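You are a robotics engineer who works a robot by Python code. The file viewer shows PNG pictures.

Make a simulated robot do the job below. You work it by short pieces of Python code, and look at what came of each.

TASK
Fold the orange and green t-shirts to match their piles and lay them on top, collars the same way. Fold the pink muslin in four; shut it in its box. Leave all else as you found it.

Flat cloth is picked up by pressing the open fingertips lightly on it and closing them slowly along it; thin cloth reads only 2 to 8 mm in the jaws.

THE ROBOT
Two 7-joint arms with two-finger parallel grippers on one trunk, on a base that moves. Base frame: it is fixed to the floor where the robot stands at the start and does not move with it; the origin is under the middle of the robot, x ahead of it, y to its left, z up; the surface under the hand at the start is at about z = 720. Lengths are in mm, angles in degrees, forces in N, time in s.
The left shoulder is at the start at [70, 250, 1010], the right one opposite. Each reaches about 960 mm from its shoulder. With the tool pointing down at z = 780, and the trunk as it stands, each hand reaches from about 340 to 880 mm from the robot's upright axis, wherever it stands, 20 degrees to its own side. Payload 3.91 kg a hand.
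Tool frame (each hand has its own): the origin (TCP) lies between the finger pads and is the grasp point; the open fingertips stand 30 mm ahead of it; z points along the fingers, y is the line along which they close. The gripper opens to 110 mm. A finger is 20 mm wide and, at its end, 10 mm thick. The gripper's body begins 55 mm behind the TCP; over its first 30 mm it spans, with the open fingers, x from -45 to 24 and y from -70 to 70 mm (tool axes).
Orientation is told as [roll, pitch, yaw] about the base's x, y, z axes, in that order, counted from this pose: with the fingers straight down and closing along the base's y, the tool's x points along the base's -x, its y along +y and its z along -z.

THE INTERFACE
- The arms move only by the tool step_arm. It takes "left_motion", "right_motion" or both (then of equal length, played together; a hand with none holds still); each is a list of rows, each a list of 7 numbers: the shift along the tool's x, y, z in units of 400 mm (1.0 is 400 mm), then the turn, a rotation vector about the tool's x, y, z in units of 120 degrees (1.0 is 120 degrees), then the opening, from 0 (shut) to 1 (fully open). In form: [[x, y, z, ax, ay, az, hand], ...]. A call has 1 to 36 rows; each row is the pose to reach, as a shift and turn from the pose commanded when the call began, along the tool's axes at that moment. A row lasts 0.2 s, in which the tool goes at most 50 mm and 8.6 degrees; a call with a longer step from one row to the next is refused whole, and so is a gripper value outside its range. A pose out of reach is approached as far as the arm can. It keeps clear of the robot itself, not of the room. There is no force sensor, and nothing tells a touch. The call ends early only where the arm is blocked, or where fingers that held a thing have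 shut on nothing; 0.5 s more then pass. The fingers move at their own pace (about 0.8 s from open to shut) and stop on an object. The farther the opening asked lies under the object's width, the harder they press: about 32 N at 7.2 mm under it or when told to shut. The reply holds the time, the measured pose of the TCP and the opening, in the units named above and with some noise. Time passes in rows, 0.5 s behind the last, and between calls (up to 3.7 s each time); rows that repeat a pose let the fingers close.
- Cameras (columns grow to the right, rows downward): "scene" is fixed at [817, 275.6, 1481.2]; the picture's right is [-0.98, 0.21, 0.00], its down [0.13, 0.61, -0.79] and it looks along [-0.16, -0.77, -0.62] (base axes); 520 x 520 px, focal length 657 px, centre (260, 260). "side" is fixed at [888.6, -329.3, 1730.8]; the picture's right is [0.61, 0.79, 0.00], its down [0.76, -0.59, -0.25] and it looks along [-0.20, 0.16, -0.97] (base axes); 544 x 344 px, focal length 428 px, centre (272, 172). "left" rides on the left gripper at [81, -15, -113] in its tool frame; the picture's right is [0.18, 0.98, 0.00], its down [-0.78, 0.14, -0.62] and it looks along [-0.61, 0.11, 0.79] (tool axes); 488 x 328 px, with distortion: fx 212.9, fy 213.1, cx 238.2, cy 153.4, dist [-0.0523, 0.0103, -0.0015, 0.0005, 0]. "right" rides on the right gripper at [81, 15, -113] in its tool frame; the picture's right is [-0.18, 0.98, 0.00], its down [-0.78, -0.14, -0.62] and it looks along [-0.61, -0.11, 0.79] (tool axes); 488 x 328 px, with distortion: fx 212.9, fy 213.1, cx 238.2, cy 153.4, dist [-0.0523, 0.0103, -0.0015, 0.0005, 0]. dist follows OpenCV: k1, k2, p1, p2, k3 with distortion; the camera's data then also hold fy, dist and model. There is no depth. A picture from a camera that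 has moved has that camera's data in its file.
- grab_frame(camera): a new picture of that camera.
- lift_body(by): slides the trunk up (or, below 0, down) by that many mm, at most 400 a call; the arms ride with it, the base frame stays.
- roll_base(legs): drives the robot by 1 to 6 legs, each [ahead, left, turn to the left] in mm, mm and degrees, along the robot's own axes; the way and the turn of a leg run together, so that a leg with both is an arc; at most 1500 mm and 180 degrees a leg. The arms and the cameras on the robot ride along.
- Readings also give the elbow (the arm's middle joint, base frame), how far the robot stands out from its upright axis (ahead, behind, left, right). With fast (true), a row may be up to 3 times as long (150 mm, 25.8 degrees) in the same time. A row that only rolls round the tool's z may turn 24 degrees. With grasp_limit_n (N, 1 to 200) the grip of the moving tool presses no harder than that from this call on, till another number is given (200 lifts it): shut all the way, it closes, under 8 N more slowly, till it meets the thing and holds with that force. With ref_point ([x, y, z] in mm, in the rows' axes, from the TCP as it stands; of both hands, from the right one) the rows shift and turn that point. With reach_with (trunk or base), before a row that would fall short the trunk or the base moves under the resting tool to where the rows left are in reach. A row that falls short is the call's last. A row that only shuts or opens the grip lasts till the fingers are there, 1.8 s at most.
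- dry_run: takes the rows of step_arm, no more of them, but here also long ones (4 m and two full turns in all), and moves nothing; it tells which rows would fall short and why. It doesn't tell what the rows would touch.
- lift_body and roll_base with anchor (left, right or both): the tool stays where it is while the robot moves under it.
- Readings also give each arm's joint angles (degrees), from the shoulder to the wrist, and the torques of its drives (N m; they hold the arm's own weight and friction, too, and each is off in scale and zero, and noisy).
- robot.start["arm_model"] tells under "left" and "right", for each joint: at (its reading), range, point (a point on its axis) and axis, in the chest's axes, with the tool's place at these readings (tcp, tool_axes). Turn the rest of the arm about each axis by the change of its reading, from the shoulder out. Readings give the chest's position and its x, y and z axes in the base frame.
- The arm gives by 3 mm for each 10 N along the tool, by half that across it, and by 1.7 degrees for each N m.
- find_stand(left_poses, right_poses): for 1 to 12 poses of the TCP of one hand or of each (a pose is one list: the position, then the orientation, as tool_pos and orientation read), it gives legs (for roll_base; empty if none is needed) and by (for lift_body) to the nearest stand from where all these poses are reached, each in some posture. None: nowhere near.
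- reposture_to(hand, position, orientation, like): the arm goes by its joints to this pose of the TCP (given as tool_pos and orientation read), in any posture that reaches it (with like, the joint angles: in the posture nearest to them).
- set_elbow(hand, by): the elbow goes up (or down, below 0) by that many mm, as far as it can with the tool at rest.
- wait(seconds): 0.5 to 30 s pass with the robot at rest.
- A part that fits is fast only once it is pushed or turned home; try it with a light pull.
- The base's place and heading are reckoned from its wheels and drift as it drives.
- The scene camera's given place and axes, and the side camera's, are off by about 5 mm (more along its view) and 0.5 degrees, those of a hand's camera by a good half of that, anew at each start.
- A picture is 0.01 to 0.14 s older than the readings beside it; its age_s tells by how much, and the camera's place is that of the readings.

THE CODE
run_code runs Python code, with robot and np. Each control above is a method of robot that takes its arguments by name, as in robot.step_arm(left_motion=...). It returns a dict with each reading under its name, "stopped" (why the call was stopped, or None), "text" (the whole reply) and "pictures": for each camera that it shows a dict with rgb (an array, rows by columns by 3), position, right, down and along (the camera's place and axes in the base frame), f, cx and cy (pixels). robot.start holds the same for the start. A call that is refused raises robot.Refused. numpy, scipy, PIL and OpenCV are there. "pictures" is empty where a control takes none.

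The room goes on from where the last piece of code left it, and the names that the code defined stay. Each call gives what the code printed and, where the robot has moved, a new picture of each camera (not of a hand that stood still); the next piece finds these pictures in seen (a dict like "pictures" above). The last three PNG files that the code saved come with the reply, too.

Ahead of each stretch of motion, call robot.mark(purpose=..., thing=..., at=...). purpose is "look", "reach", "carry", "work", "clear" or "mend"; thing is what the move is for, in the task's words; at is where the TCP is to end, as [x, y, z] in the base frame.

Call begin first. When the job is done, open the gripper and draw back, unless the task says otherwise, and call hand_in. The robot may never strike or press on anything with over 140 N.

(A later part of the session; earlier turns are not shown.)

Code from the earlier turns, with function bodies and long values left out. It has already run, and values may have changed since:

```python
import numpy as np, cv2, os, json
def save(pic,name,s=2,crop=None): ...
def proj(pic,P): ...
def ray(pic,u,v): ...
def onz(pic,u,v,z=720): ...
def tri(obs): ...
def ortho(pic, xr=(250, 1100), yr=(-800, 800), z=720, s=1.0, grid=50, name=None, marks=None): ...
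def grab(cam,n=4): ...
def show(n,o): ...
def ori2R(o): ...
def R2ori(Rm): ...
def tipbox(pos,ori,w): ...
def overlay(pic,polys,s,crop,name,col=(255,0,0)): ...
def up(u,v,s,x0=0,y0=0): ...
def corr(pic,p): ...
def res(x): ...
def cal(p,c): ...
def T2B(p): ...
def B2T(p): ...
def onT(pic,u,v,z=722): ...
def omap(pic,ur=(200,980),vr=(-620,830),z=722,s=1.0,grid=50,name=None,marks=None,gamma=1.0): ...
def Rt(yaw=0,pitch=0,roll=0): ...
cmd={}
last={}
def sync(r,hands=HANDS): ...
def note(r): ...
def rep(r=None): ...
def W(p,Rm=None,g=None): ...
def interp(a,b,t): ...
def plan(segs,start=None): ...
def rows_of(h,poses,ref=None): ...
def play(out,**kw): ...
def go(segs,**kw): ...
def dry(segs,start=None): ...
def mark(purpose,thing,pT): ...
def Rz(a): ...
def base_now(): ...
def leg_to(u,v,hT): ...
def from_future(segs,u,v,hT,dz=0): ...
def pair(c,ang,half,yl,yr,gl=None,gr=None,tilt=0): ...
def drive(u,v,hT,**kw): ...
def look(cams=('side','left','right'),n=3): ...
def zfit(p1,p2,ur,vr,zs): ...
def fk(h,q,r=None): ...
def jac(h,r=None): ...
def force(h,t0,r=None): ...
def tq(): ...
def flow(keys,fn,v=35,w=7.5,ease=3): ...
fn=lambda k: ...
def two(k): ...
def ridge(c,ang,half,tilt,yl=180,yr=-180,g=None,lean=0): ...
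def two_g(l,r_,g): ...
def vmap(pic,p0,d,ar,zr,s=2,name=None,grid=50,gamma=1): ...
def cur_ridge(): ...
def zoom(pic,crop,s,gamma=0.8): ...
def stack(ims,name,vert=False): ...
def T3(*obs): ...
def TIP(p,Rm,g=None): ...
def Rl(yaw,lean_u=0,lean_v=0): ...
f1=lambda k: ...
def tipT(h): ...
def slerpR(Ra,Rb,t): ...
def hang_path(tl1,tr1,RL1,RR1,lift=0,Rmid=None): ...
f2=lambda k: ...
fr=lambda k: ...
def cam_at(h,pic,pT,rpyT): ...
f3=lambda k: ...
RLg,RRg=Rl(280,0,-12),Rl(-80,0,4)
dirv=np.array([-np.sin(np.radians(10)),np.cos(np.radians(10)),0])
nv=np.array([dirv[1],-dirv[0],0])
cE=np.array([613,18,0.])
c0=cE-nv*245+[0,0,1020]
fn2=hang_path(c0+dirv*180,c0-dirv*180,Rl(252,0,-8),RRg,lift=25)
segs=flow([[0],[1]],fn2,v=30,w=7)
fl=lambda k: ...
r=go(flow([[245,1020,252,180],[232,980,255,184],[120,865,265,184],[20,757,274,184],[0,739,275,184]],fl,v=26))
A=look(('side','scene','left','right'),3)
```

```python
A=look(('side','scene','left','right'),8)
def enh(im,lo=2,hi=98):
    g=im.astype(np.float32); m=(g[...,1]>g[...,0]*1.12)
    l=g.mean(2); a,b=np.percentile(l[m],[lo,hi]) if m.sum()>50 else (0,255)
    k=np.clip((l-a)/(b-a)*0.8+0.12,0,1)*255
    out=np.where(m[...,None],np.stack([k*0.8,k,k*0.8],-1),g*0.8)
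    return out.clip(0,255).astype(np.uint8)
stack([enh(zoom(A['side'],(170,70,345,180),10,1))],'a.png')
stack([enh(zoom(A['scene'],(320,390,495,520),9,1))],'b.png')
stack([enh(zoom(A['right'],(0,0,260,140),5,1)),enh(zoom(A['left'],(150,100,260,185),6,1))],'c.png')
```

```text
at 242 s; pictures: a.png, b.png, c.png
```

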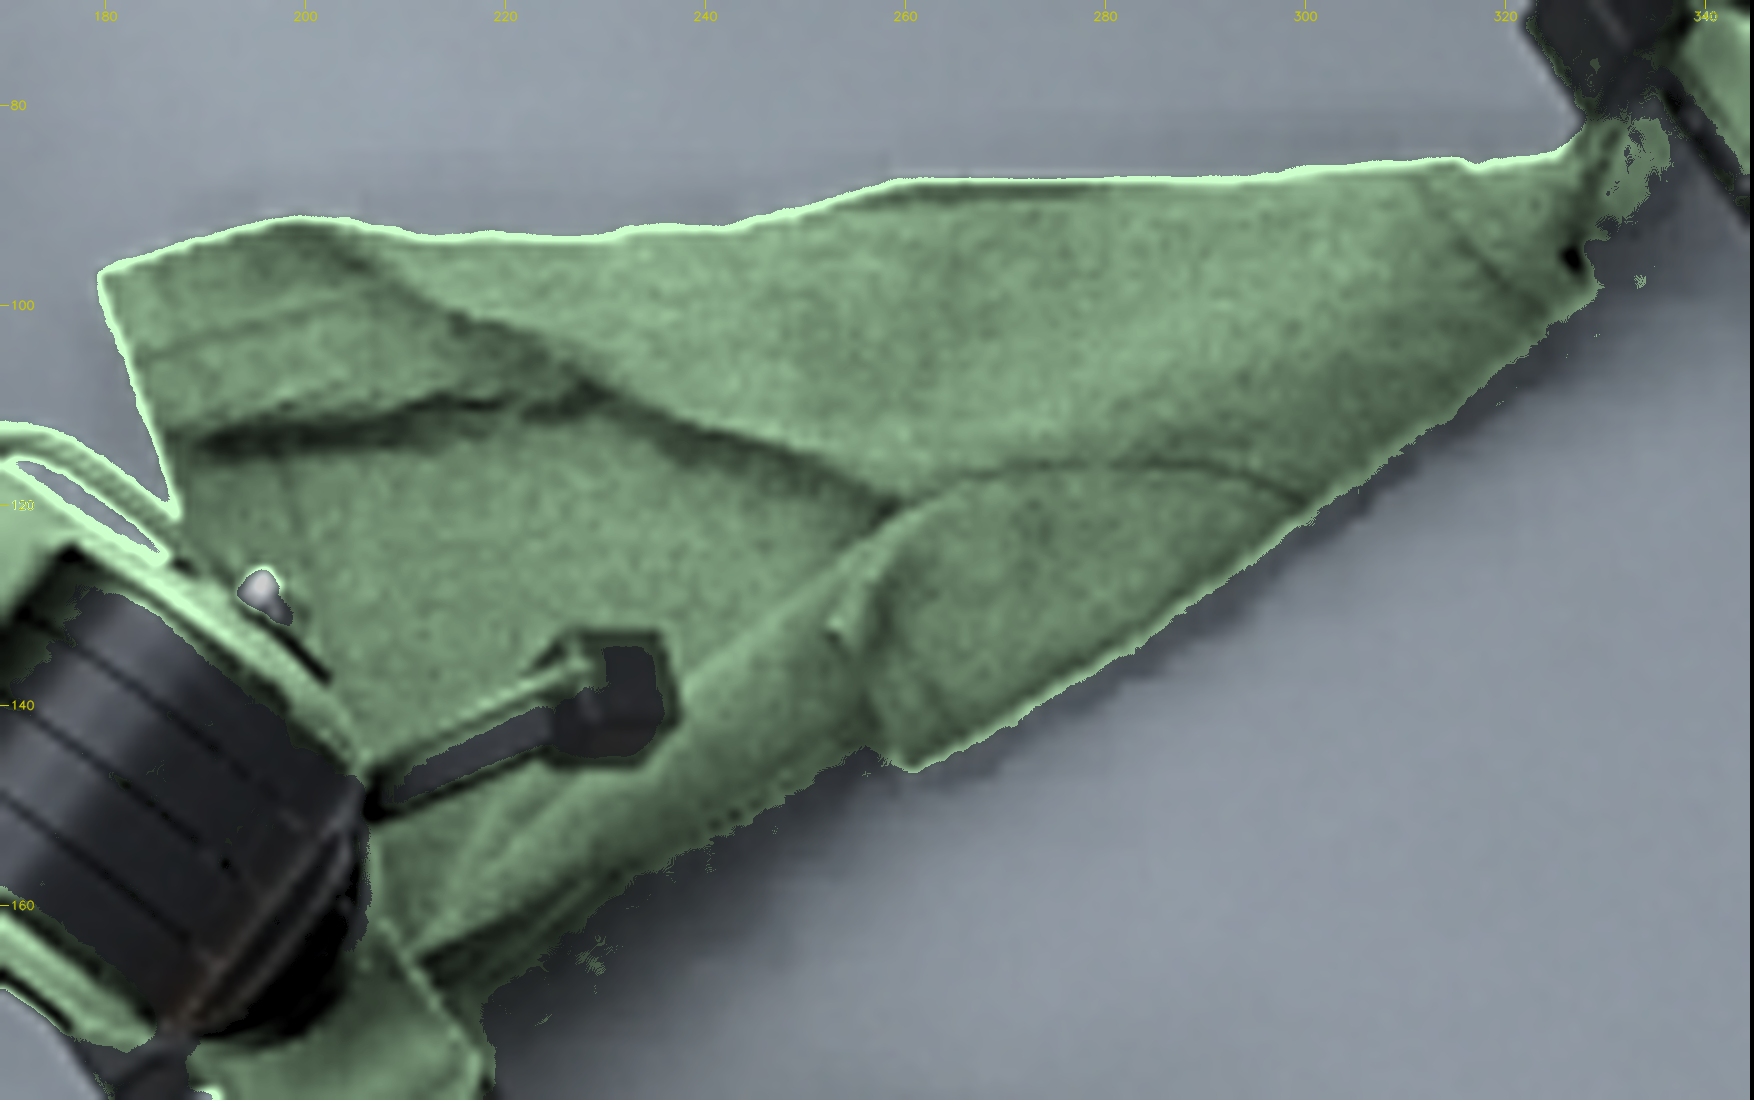

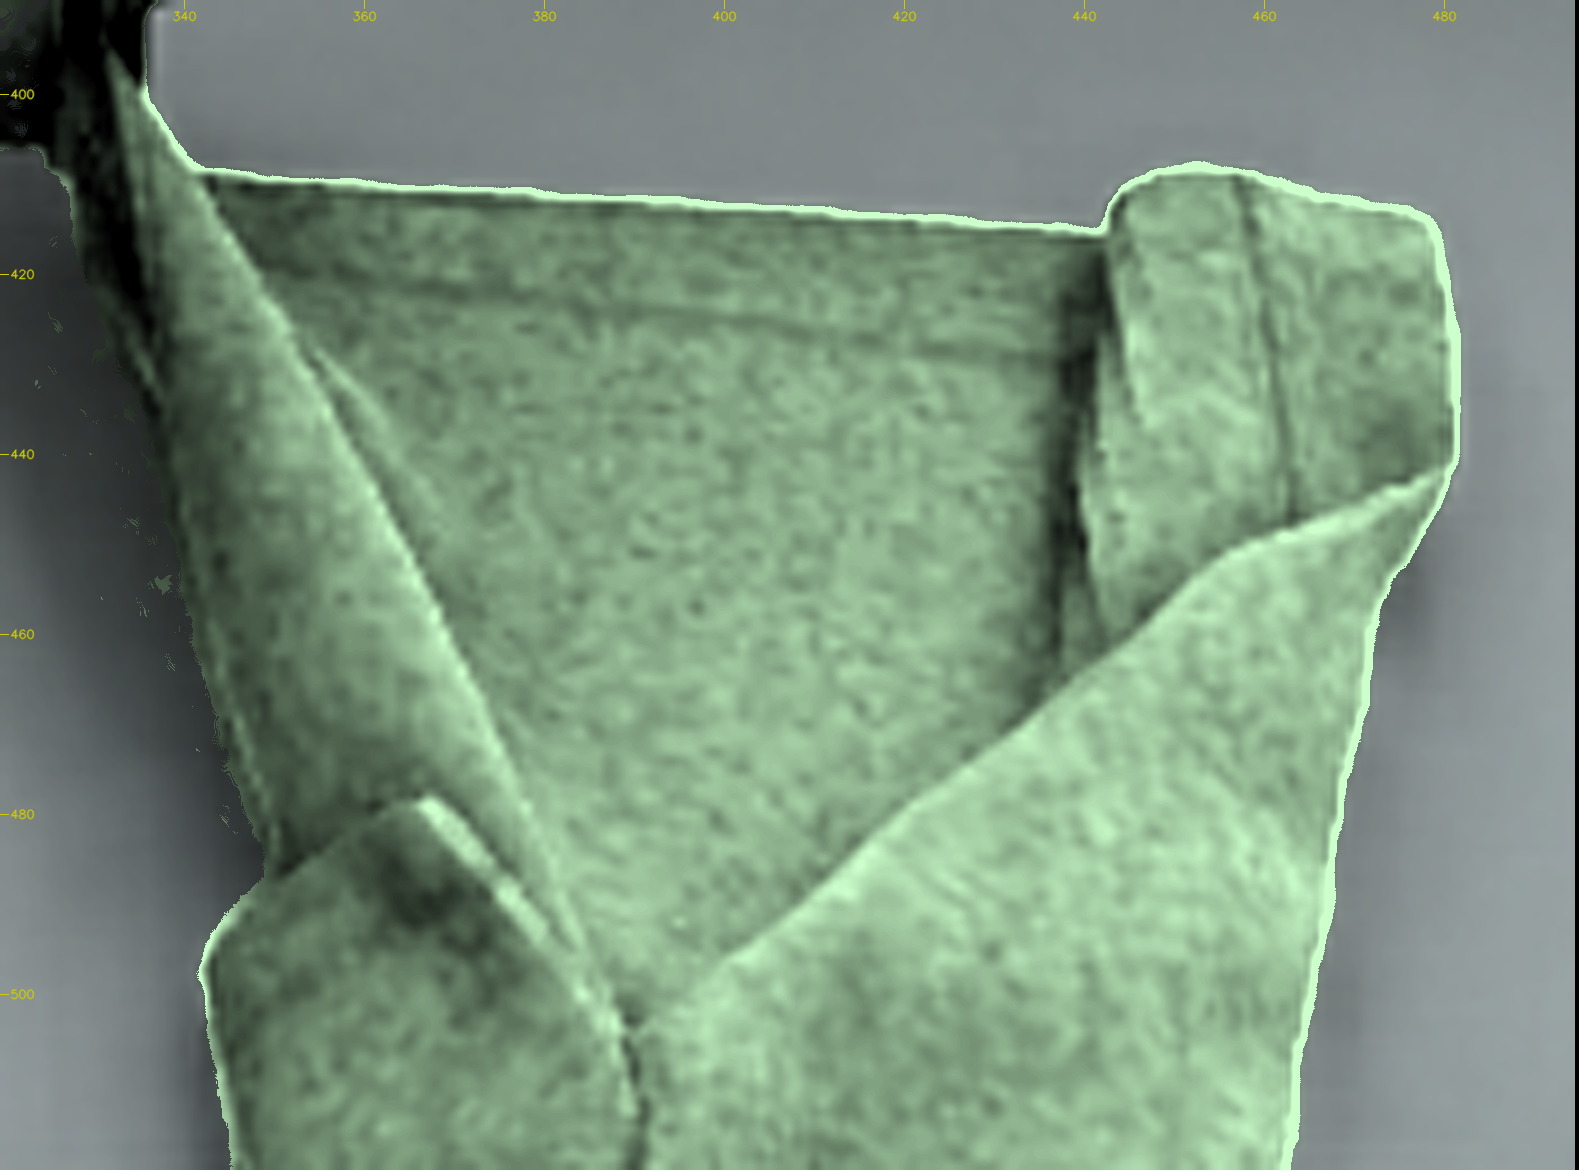

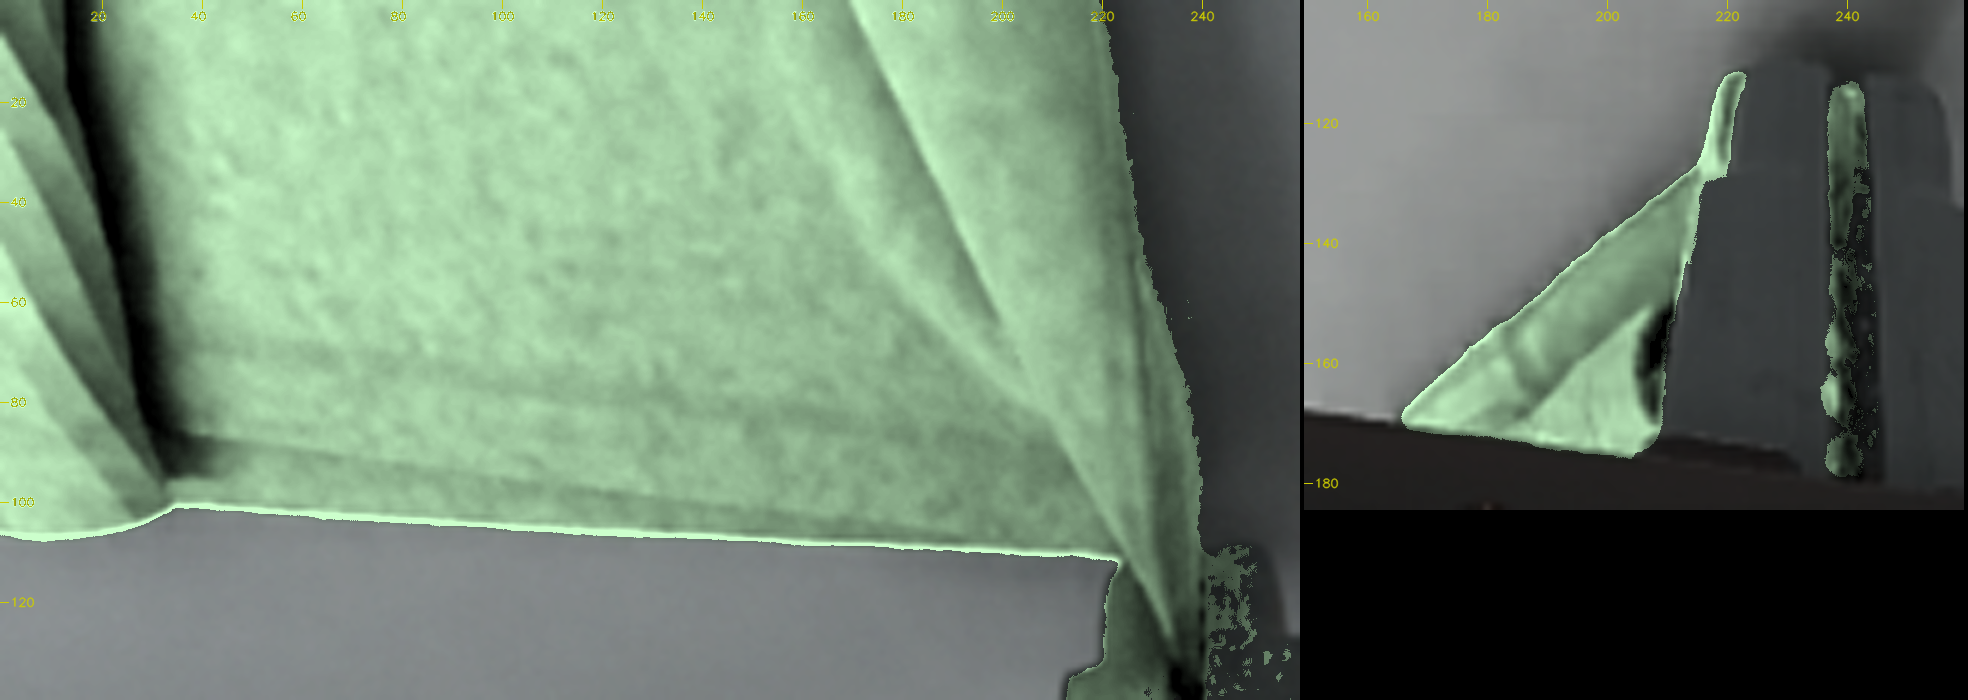

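```python
mark('mend','green t-shirt',[430,-128,755])
t0=tipT('left'); Rc=cmd['left'][1]
r=go([{'left':TIP(t0,Rc,20)},{'left':TIP(t0+[2,6,6],Rc,30)},{'left':TIP(t0+[4,16,35],Rc,38)}])
RHm=Rl(175,22,0)
segs=[{'left':TIP([530,110,830],Rl(232,8,-4),42)},{'left':TIP([445,-105,805],RHm,42)}]
r=dry(segs+[{'left':TIP([440,-128,728],RHm,42)}])
if 'every row' in r['text']:
    r=go(segs)
A=look(('side','scene','left'),5)
stack([enh(zoom(A['left'],(90,0,400,190),5,1))],'a.png')
_=omap(A['left'],(380,560),(-200,20),s=5,z=730,name='b.png',gamma=0.55)
```

```text
left T [584.6 219.3 803.3] rpy [ -0.6  -8.1 -85.1] w 38.0 err [-0.5 -0.  -0.4] q [115, 63, -124, 104, -77, 69, 147] elb [ 353.  525. 1082.]
right T [ 645.5 -164.9  768.8] rpy [  0.6   3.9 -80.1] w 3.2 err [ 0.5  0.4 -0.1] q [92, 1, -103, 49, -77, 79, -71] elb [ 313. -340. 1015.]
 t 243.7 stopped None base [-60.0, 41.9, -28.8] chest z 1009.0
16 rows: every row is in reach
left T [ 433.6 -105.6  832.9] rpy [ -2.   21.9 174.6] w 40.9 err [-0.1 -0.6  0.1] q [116, 14, -116, 114, -95, 72, 111] elb [ 439.  220. 1172.]
right T [ 645.5 -165.3  769.1] rpy [  0.6   3.9 -80.1] w 3.2 err [ 0.5 -0.   0.2] q [92, 1, -103, 49, -77, 79, -71] elb [ 313. -340. 1015.]
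 t 247.2 stopped None base [-60.0, 41.9, -28.8] chest z 1008.1
at 247 s; pictures: scene, left, side, a.png, b.png
```

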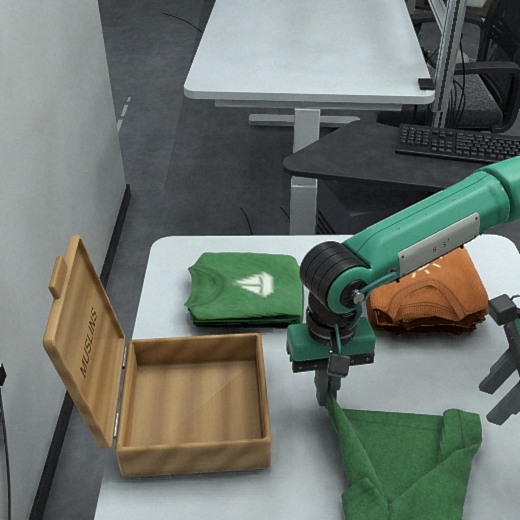

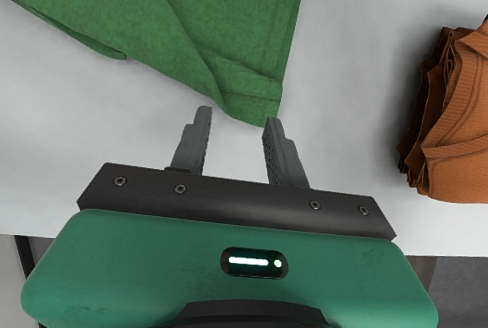

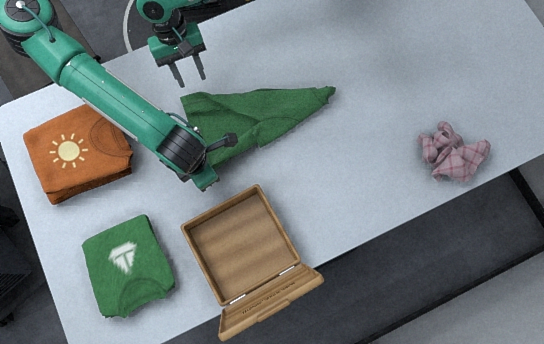

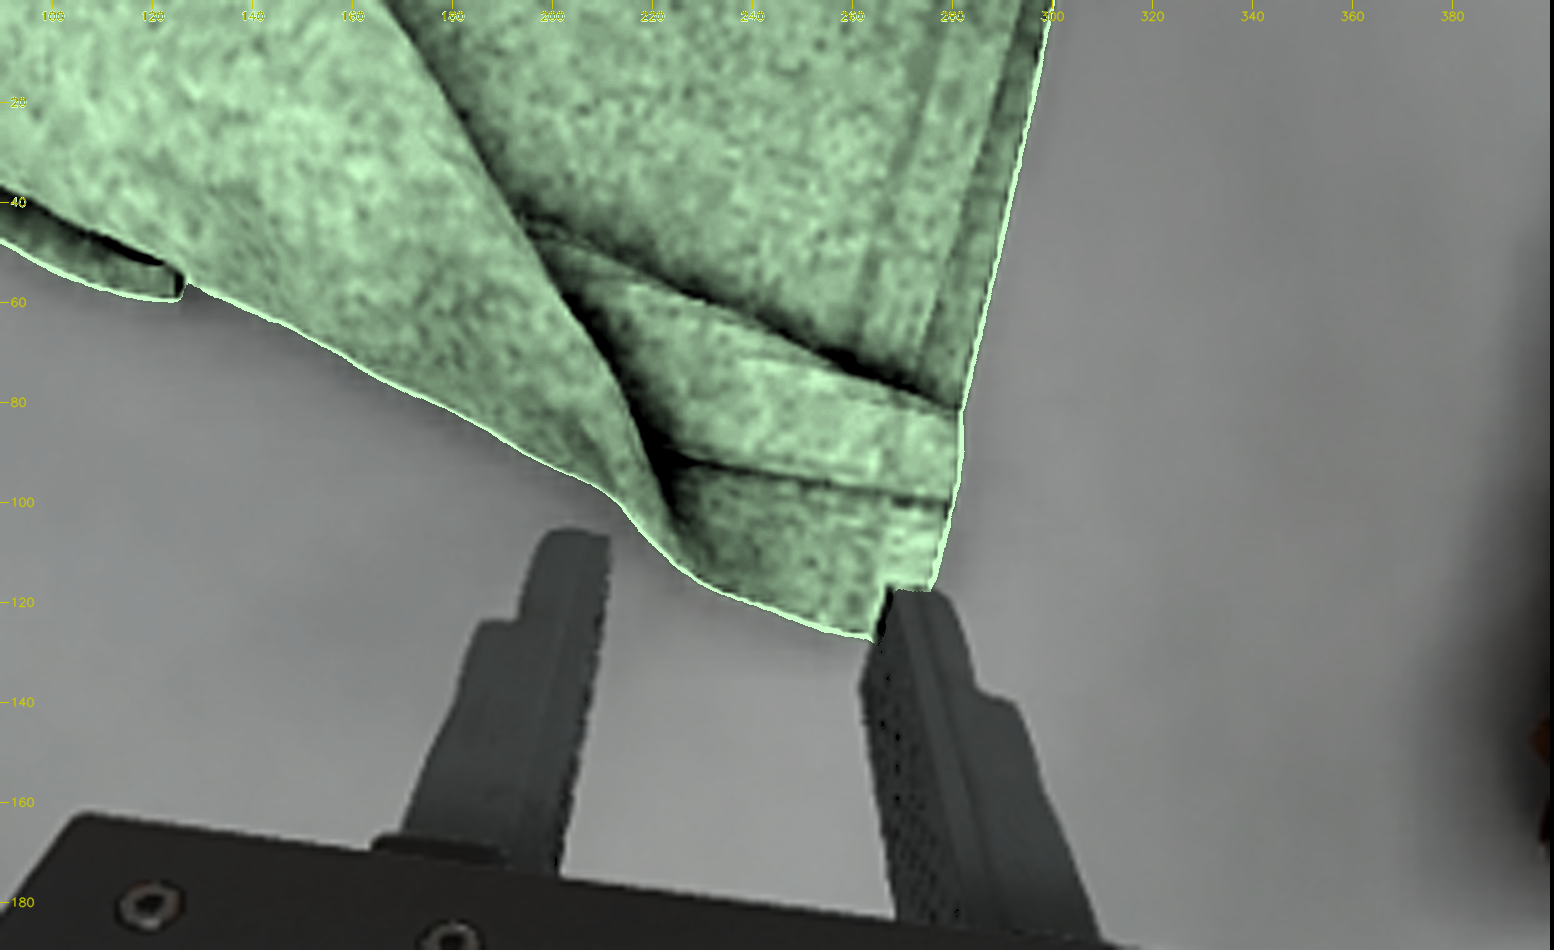

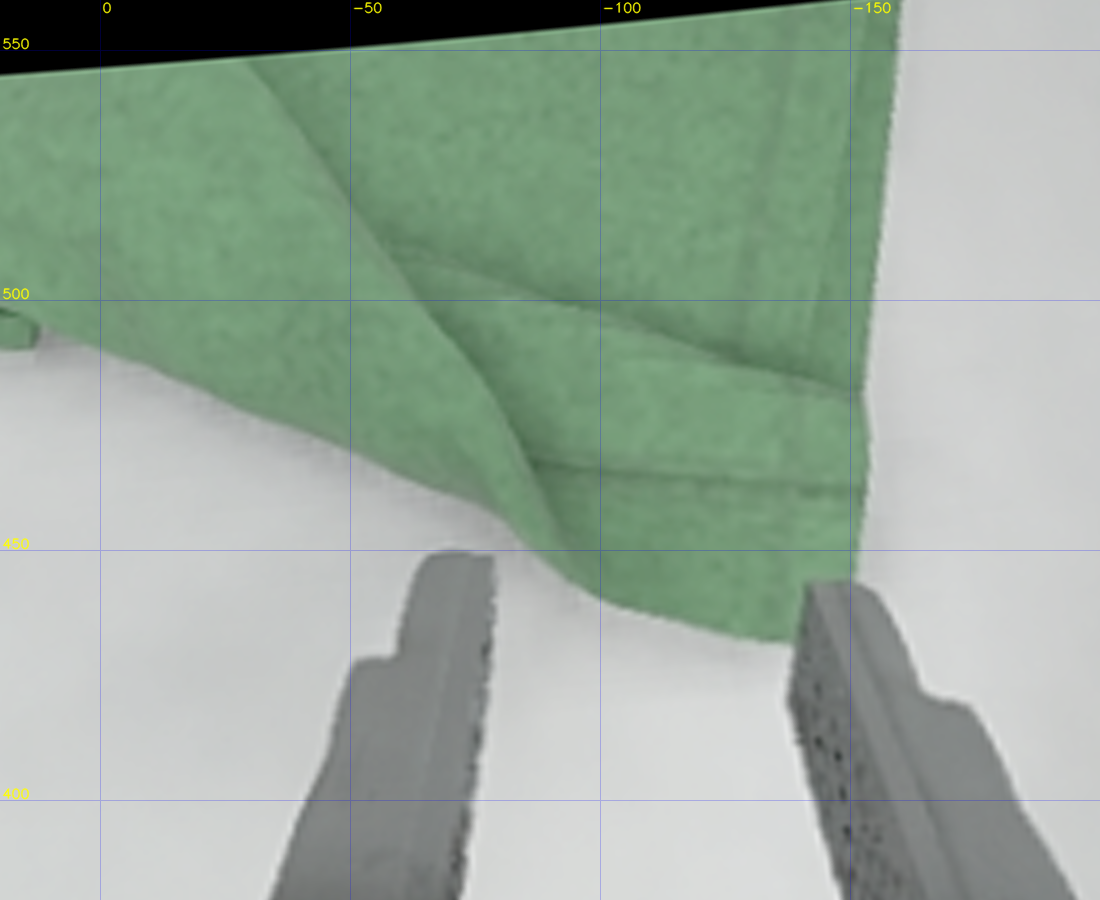

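```python
P=look(['scene','side','left','right'],2)
print(rep())
from PIL import Image
Image.fromarray(P['scene']['rgb']).resize((1040,1040)).save('s1.png')
Image.fromarray(P['side']['rgb']).resize((1088,688)).save('s2.png')
Image.fromarray(P['left']['rgb']).resize((976,656)).save('s3.png')
```

```text
left T [ 433.6 -105.6  832.9] rpy [ -2.   21.9 174.6] w 40.9 err [-0.1 -0.6  0.1] q [116, 14, -116, 114, -95, 72, 111] elb [ 439.  220. 1172.]
right T [ 645.5 -165.3  769.1] rpy [  0.6   3.9 -80.1] w 3.2 err [ 0.5 -0.   0.2] q [92, 1, -103, 49, -77, 79, -71] elb [ 313. -340. 1015.]
 t 247.2 stopped None base [-60.0, 41.9, -28.8] chest z 1008.1
None
at 247 s; pictures: s1.png, s2.png, s3.png
```

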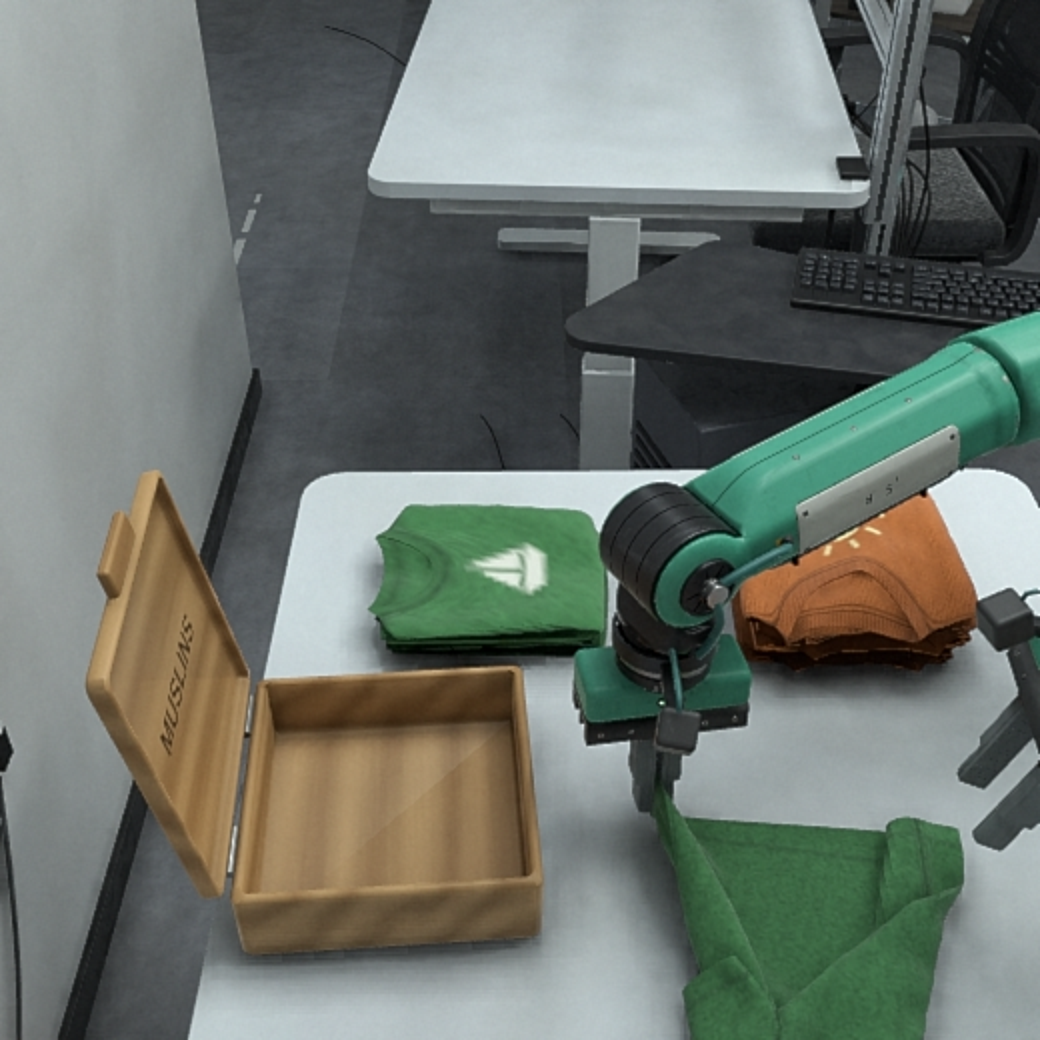

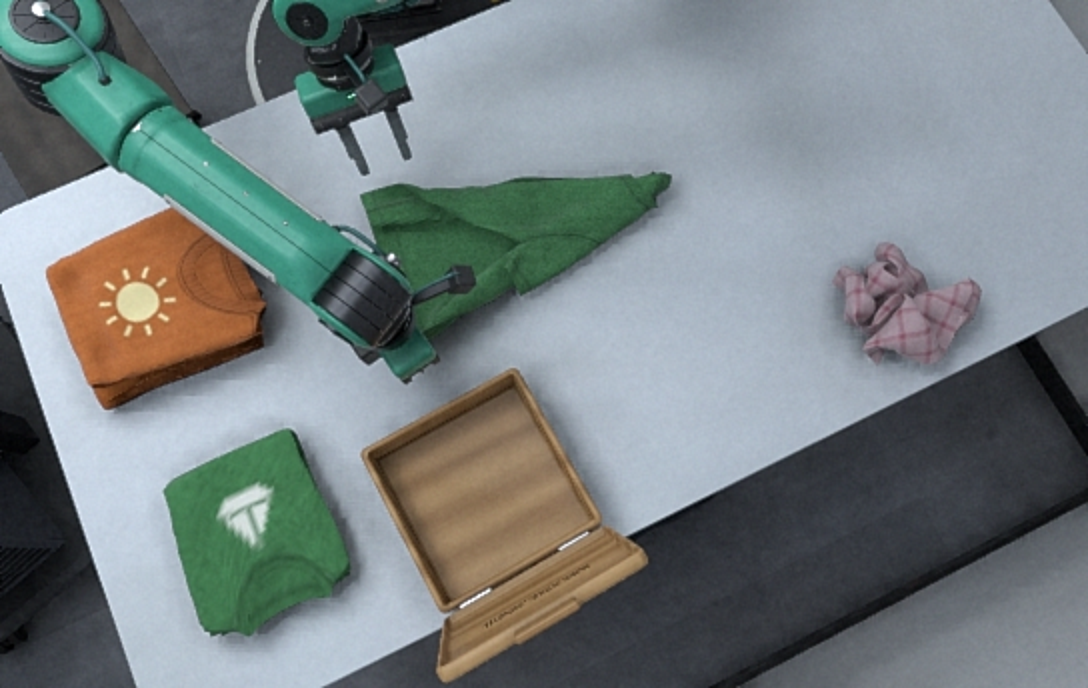

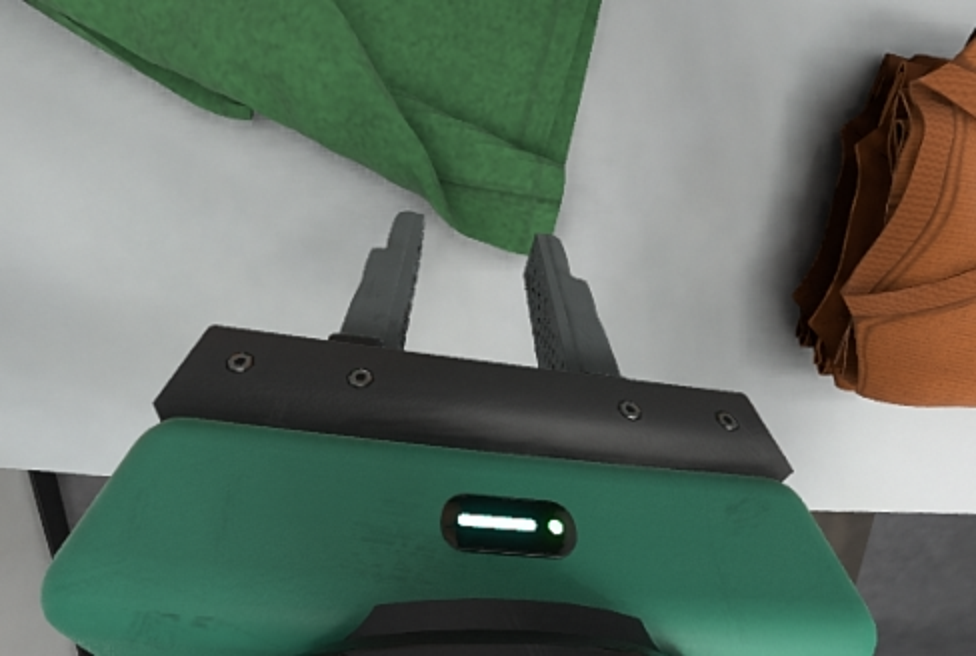

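```python
a=enh(omap(P['left'],(400,680),(-200,20),z=725,s=3,grid=20))
b=enh(omap(P['side'],(400,680),(-200,20),z=725,s=3,grid=20))
c=enh(omap(P['scene'],(400,680),(-200,20),z=725,s=3,grid=20))
stack([a,b,c],'m.png',False)
Image.fromarray(P['right']['rgb']).resize((976,656)).save('s3.png')
omap(P['side'],(300,760),(-250,300),s=2,name='m2.png')
```

```text
at 247 s; pictures: m.png, s3.png, m2.png
```

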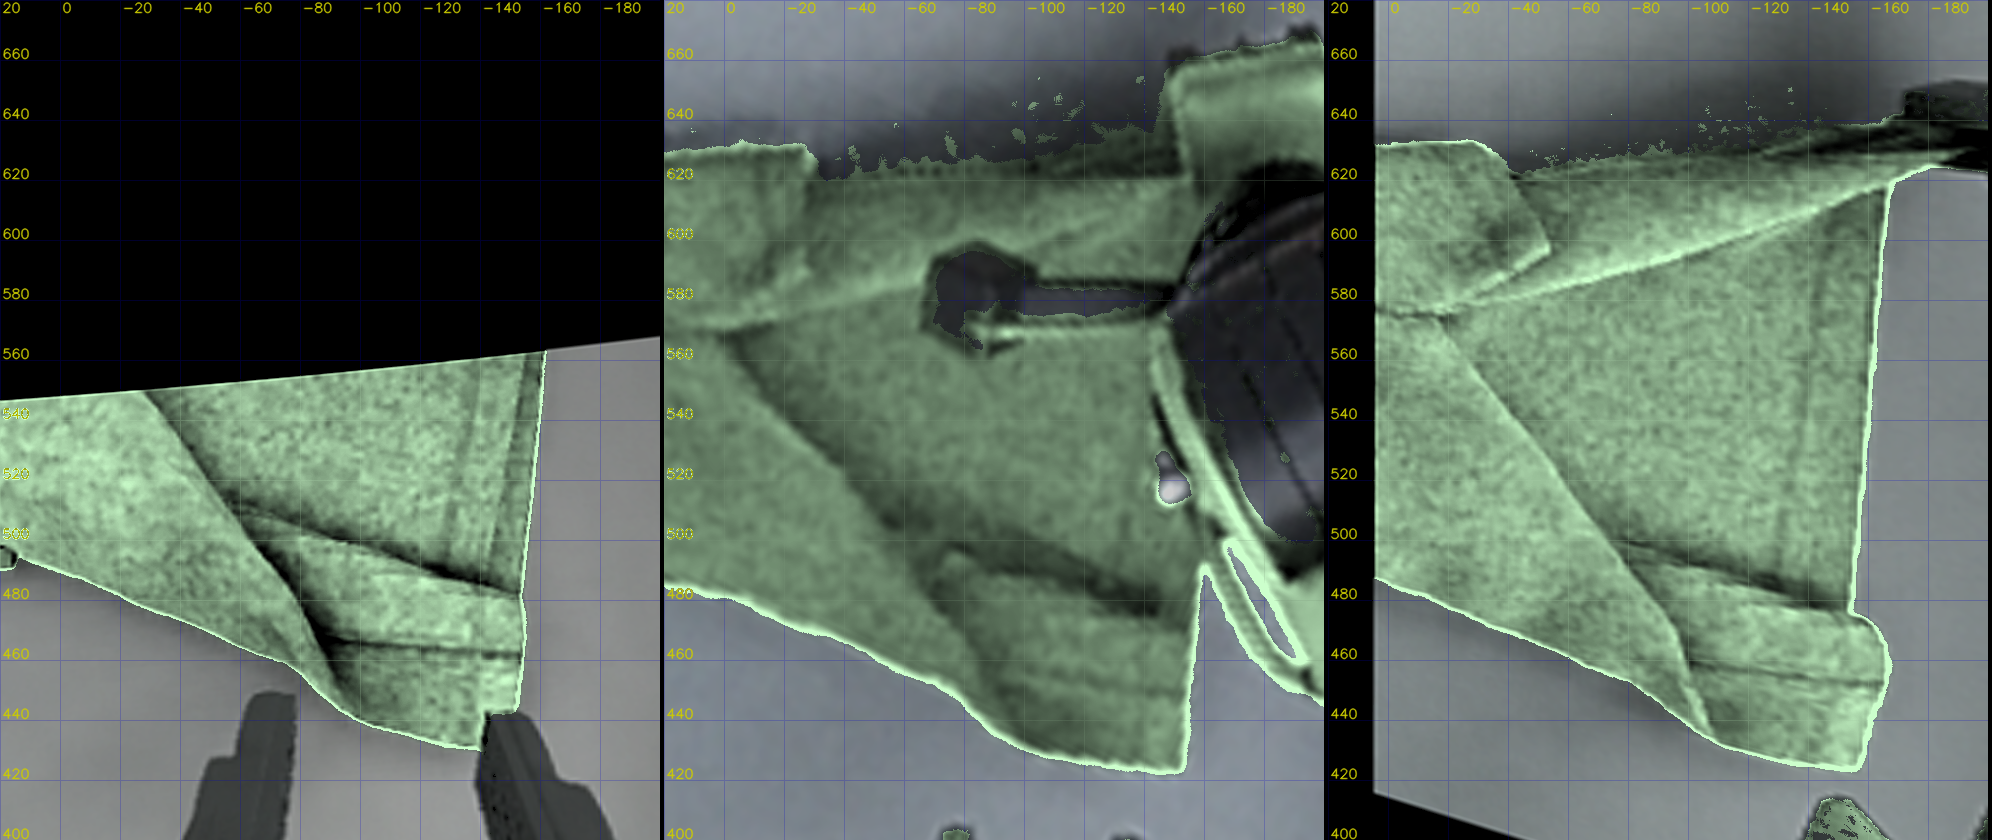

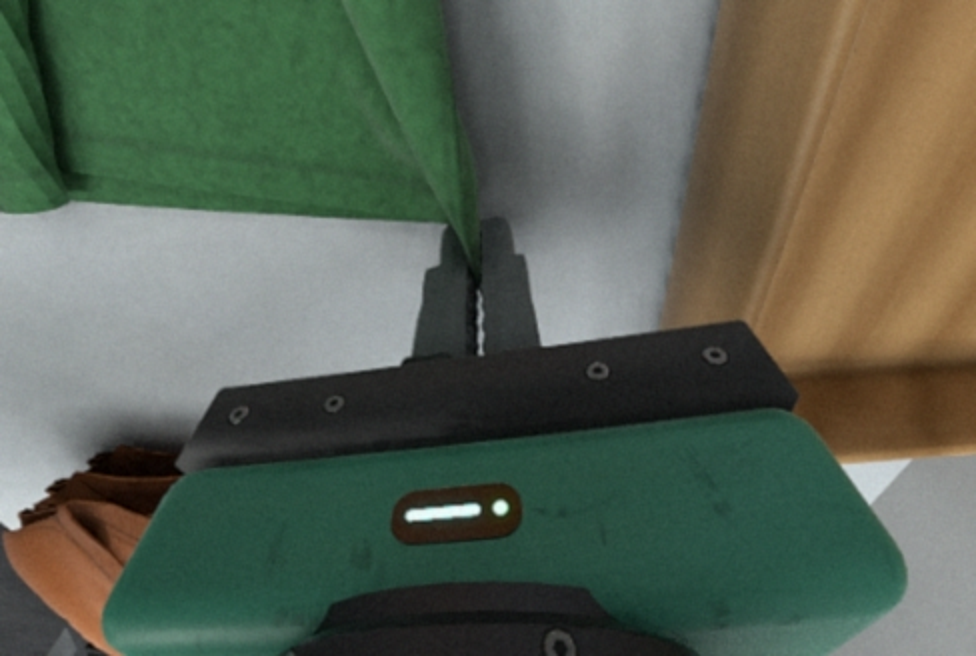

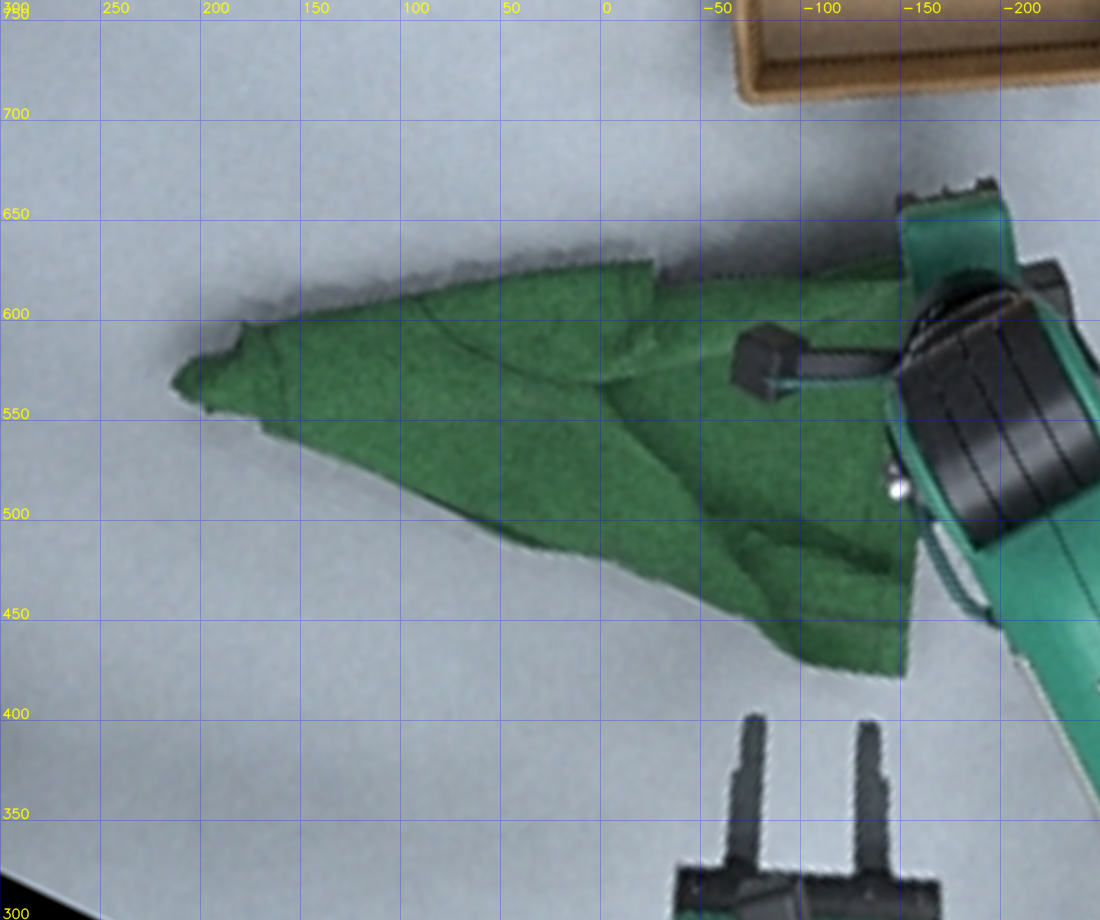

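```python
P=look(['scene','side','left','right'],6)
def z_(pic,crop,s):
    x0,y0,x1,y1=crop
    im=cv2.resize(pic['rgb'][y0:y1,x0:x1],None,fx=s,fy=s,interpolation=cv2.INTER_CUBIC)
    im=enh(im).copy()
    for x in range((x0//10+1)*10,x1,10):
        cv2.line(im,(int((x-x0+.5)*s),0),(int((x-x0+.5)*s),8),(255,255,0),1); cv2.putText(im,str(x),(int((x-x0)*s)-8,20),0,0.4,(255,255,0),1)
    for y in range((y0//10+1)*10,y1,10):
        cv2.line(im,(0,int((y-y0+.5)*s)),(8,int((y-y0+.5)*s)),(255,255,0),1); cv2.putText(im,str(y),(10,int((y-y0+.5)*s)+4),0,0.4,(255,255,0),1)
    return im
a=z_(P['left'],(180,30,310,140),7); b=z_(P['right'],(0,10,110,120),7); c=z_(P['scene'],(420,395,490,472),10)
stack([a,b],'m.png',False); Image.fromarray(c).save('m2.png')
for k in P: print(k,B2T(P[k]['position']))
```

```text
scene [ 741.99341686  438.04510093 1477.76662038]
side [ 933.11504365 -137.95602899 1720.58077038]
left [466.13102762 -98.33476035 968.5       ]
right [646.15590682 -91.55738133 886.7       ]
at 247 s; pictures: m.png, m2.png
```

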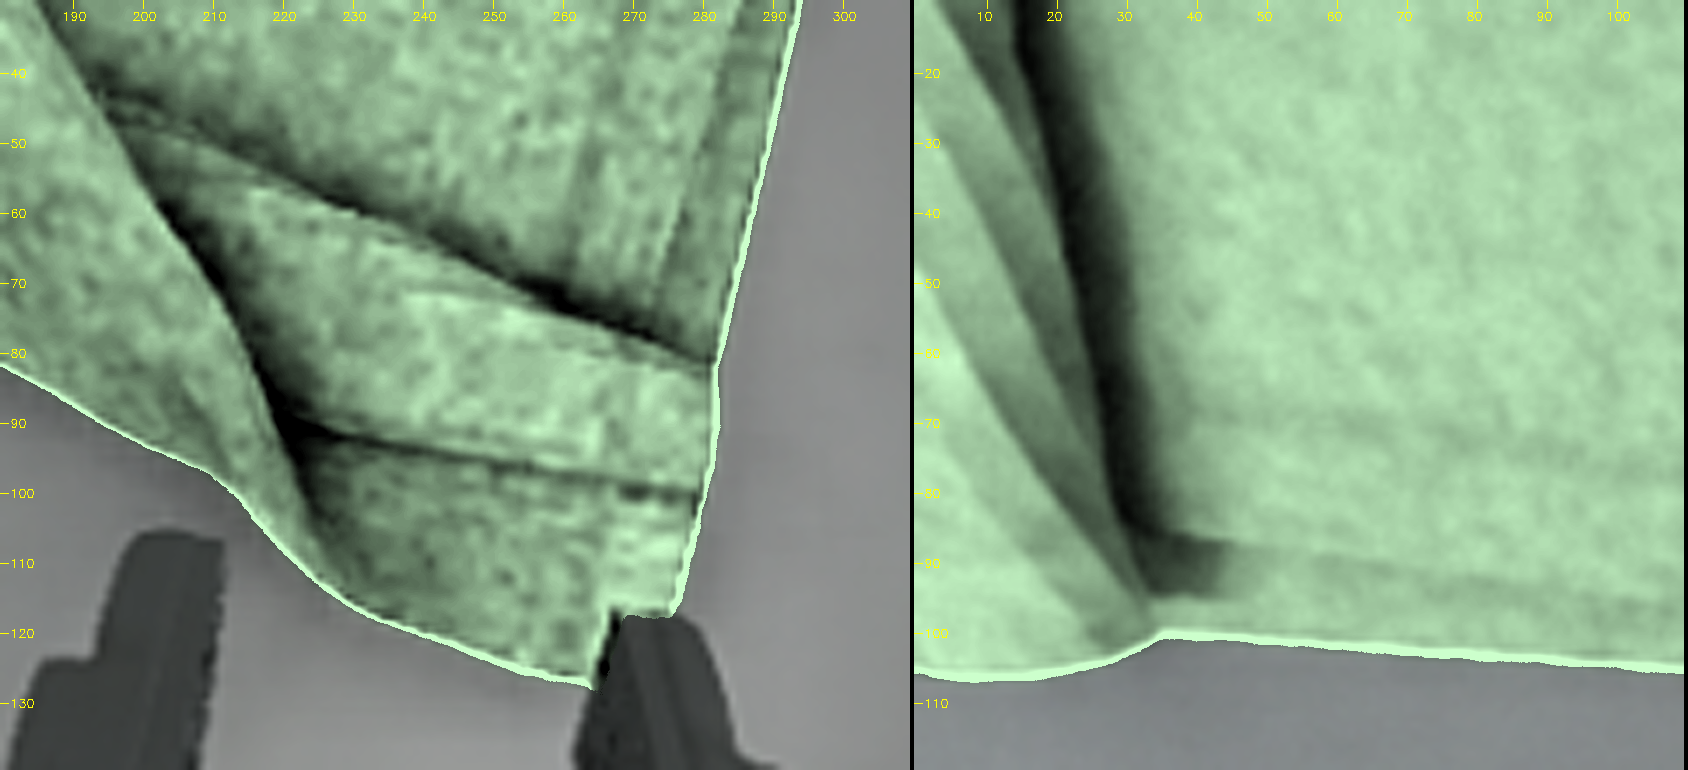

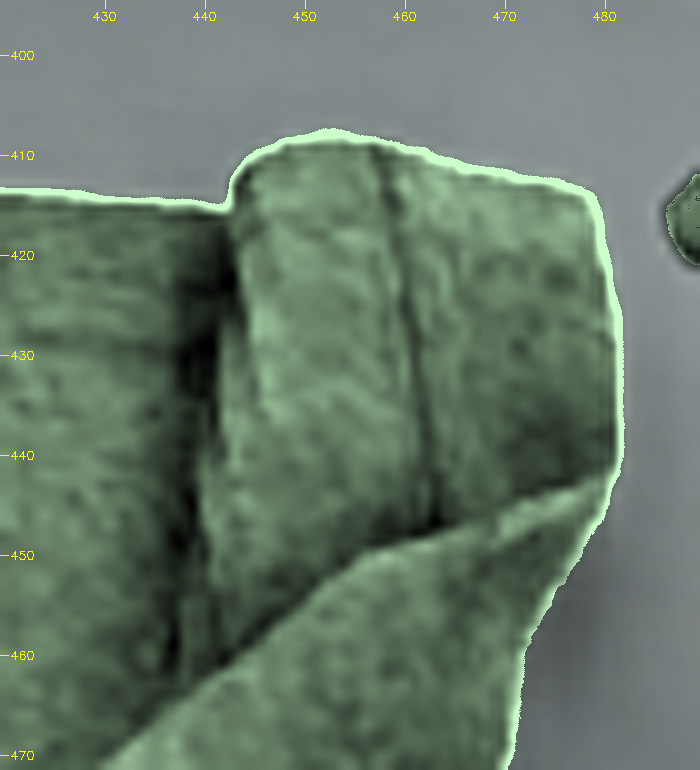

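```python
print(T3((P['left'],279.5,100),(P['scene'],457.3,409)))
print(T3((P['left'],281.5,82),(P['scene'],443,413)))
print(T3((P['left'],281.5,82),(P['right'],33,100)))
print(T3((P['left'],221,91),(P['scene'],463,447)))
print(onT(P['left'],293,31),onT(P['left'],282,80),onT(P['right'],36,100),onT(P['right'],110,105),onT(P['scene'],441,415.5),onT(P['scene'],420,413.5))
```

```text
(array([ 461.7, -147.7,  747.8]), array([1.3, 1.3]))
(array([ 479.6, -149.3,  737.5]), array([1.7, 1.7]))
(array([ 481.2, -149.3,  728.8]), array([3., 3.]))
(array([466.2, -88.4, 742.3]), array([0.2, 0.2]))
[ 534.54079003 -159.16640798  722.        ] [ 484.13698099 -154.14645136  722.        ] [ 477.14515145 -148.52202214  722.        ] [ 539.57740331 -154.02751332  722.        ] [ 476.77876533 -155.96372979  722.        ] [ 506.08604328 -159.50312402  722.        ]
at 247 s; pictures: none, as the robot has not moved
```

```python
RLg=Rl(80,0,0)
def f(k): 
    return {'left':TIP(k[:3],Rl(k[3],k[4],0),42)}
segs=flow([[445,-105,805,175,22],[470,-128,785,105,5],[479,-136,755,80,0],[479,-136,725,80,0]],f,v=25,w=8)
r=dry(segs); print(len(segs))
```

```text
17 rows: every row is in reach
17
at 247 s; pictures: scene, side
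```

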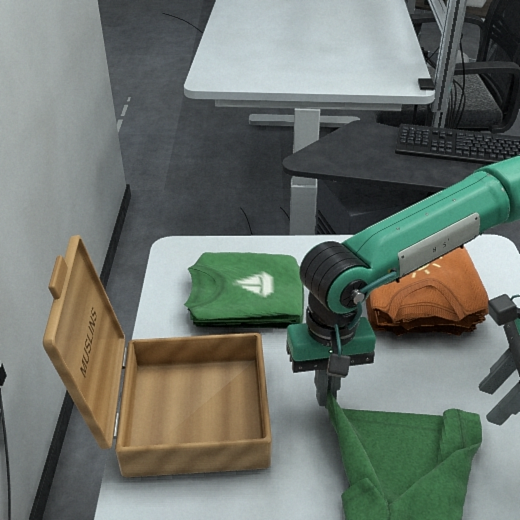

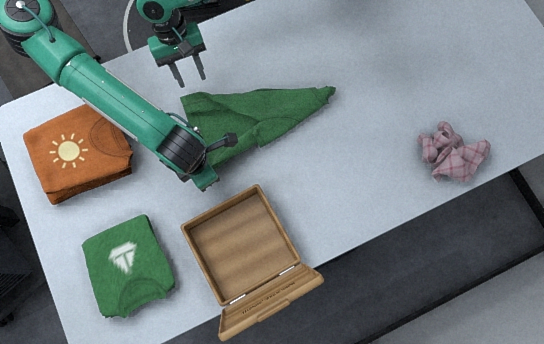

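```python
def f(k): 
    return {'left':TIP(k[:3],Rl(k[3],k[4],k[5]),42)}
segs=flow([[445,-105,805,175,22,0],[470,-128,785,105,3,-10],[479,-135,757,80,-2,-12],[479,-136,726.5,80,-2,-12]],f,v=25,w=8)
RLg=Rl(80,-2,-12)
mark('reach','green t-shirt hem corner',[479,-136,756])
r=go(segs)
Pa=look(['left'],2)
Image.fromarray(Pa['left']['rgb']).resize((976,656)).save('s3.png')
```

```text
left T [ 479.7 -130.2  755.6] rpy [ 0.  12.2 79.8] w 40.9 err [-0.4 -0.5 -0.2] q [98, 22, -110, 99, -83, 60, -10] elb [ 472.  264. 1055.]
right T [ 645.5 -165.4  769. ] rpy [  0.6   3.9 -80.1] w 3.2 err [ 0.5 -0.1  0.1] q [92, 2, -103, 49, -77, 79, -71] elb [ 313. -340. 1015.]
 t 250.9 stopped None base [-60.0, 41.9, -28.8] chest z 1006.9
at 251 s; pictures: scene, left, side, s3.png
```

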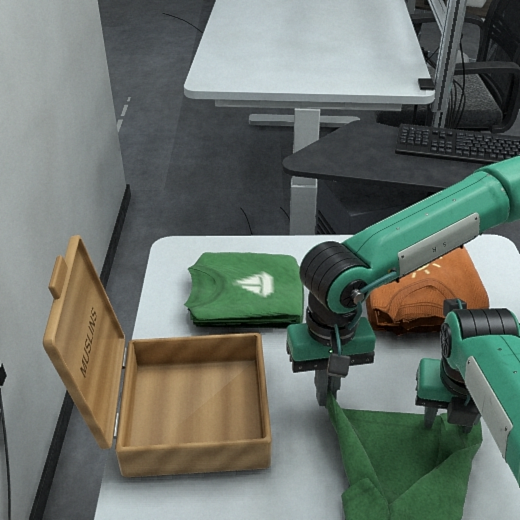

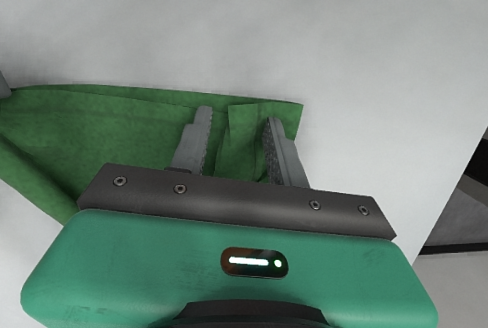

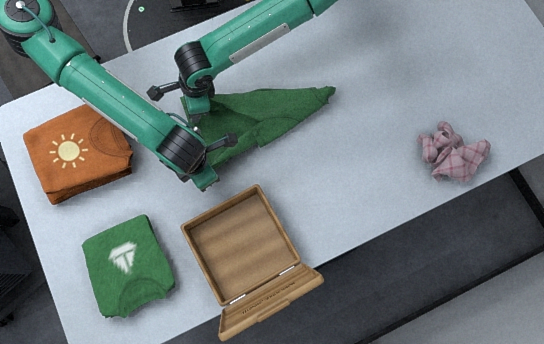

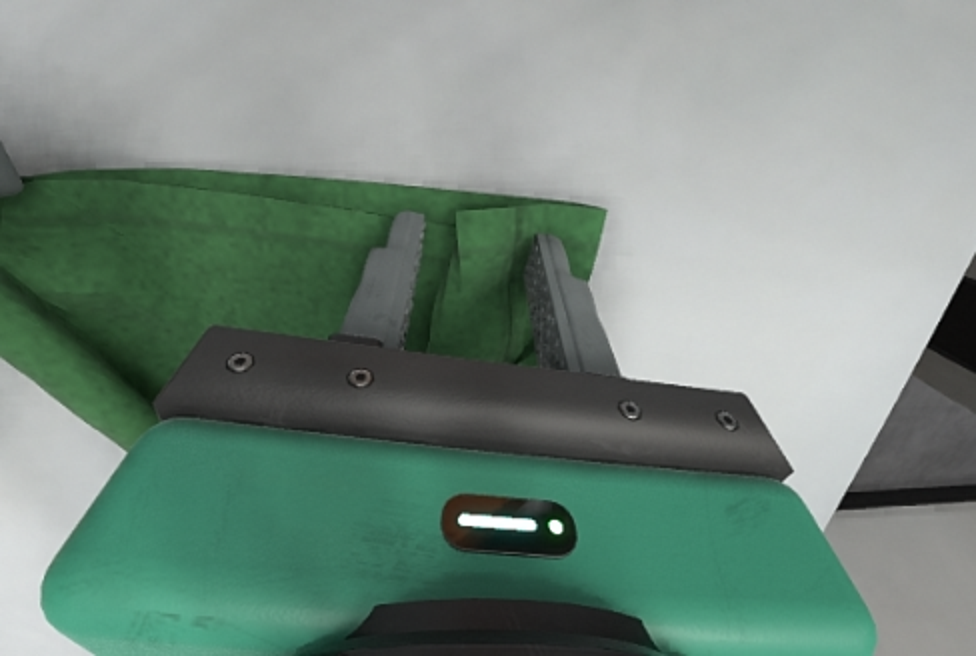

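```python
mark('reach','green t-shirt hem corner',[470,-134,756])
r=go([{'left':TIP([470,-134.5,726.5],RLg,0),'n':7},{'left':(None,None,0),'n':2}])
Pa=look(['left'],2)
Image.fromarray(Pa['left']['rgb']).resize((976,656)).save('s3.png')
```

```text
left T [ 470.5 -129.1  756.3] rpy [-0.2 12.2 79.8] w 3.2 err [-0.5 -0.8  0.5] q [99, 22, -110, 100, -84, 60, -8] elb [ 471.  265. 1057.]
right T [ 645.4 -165.4  769. ] rpy [  0.6   3.9 -80.1] w 3.2 err [ 0.4 -0.1  0.1] q [92, 1, -103, 49, -77, 79, -71] elb [ 313. -340. 1015.]
 t 252.9 stopped None base [-60.0, 41.9, -28.8] chest z 1006.9
at 253 s; pictures: scene, left, side, s3.png
```

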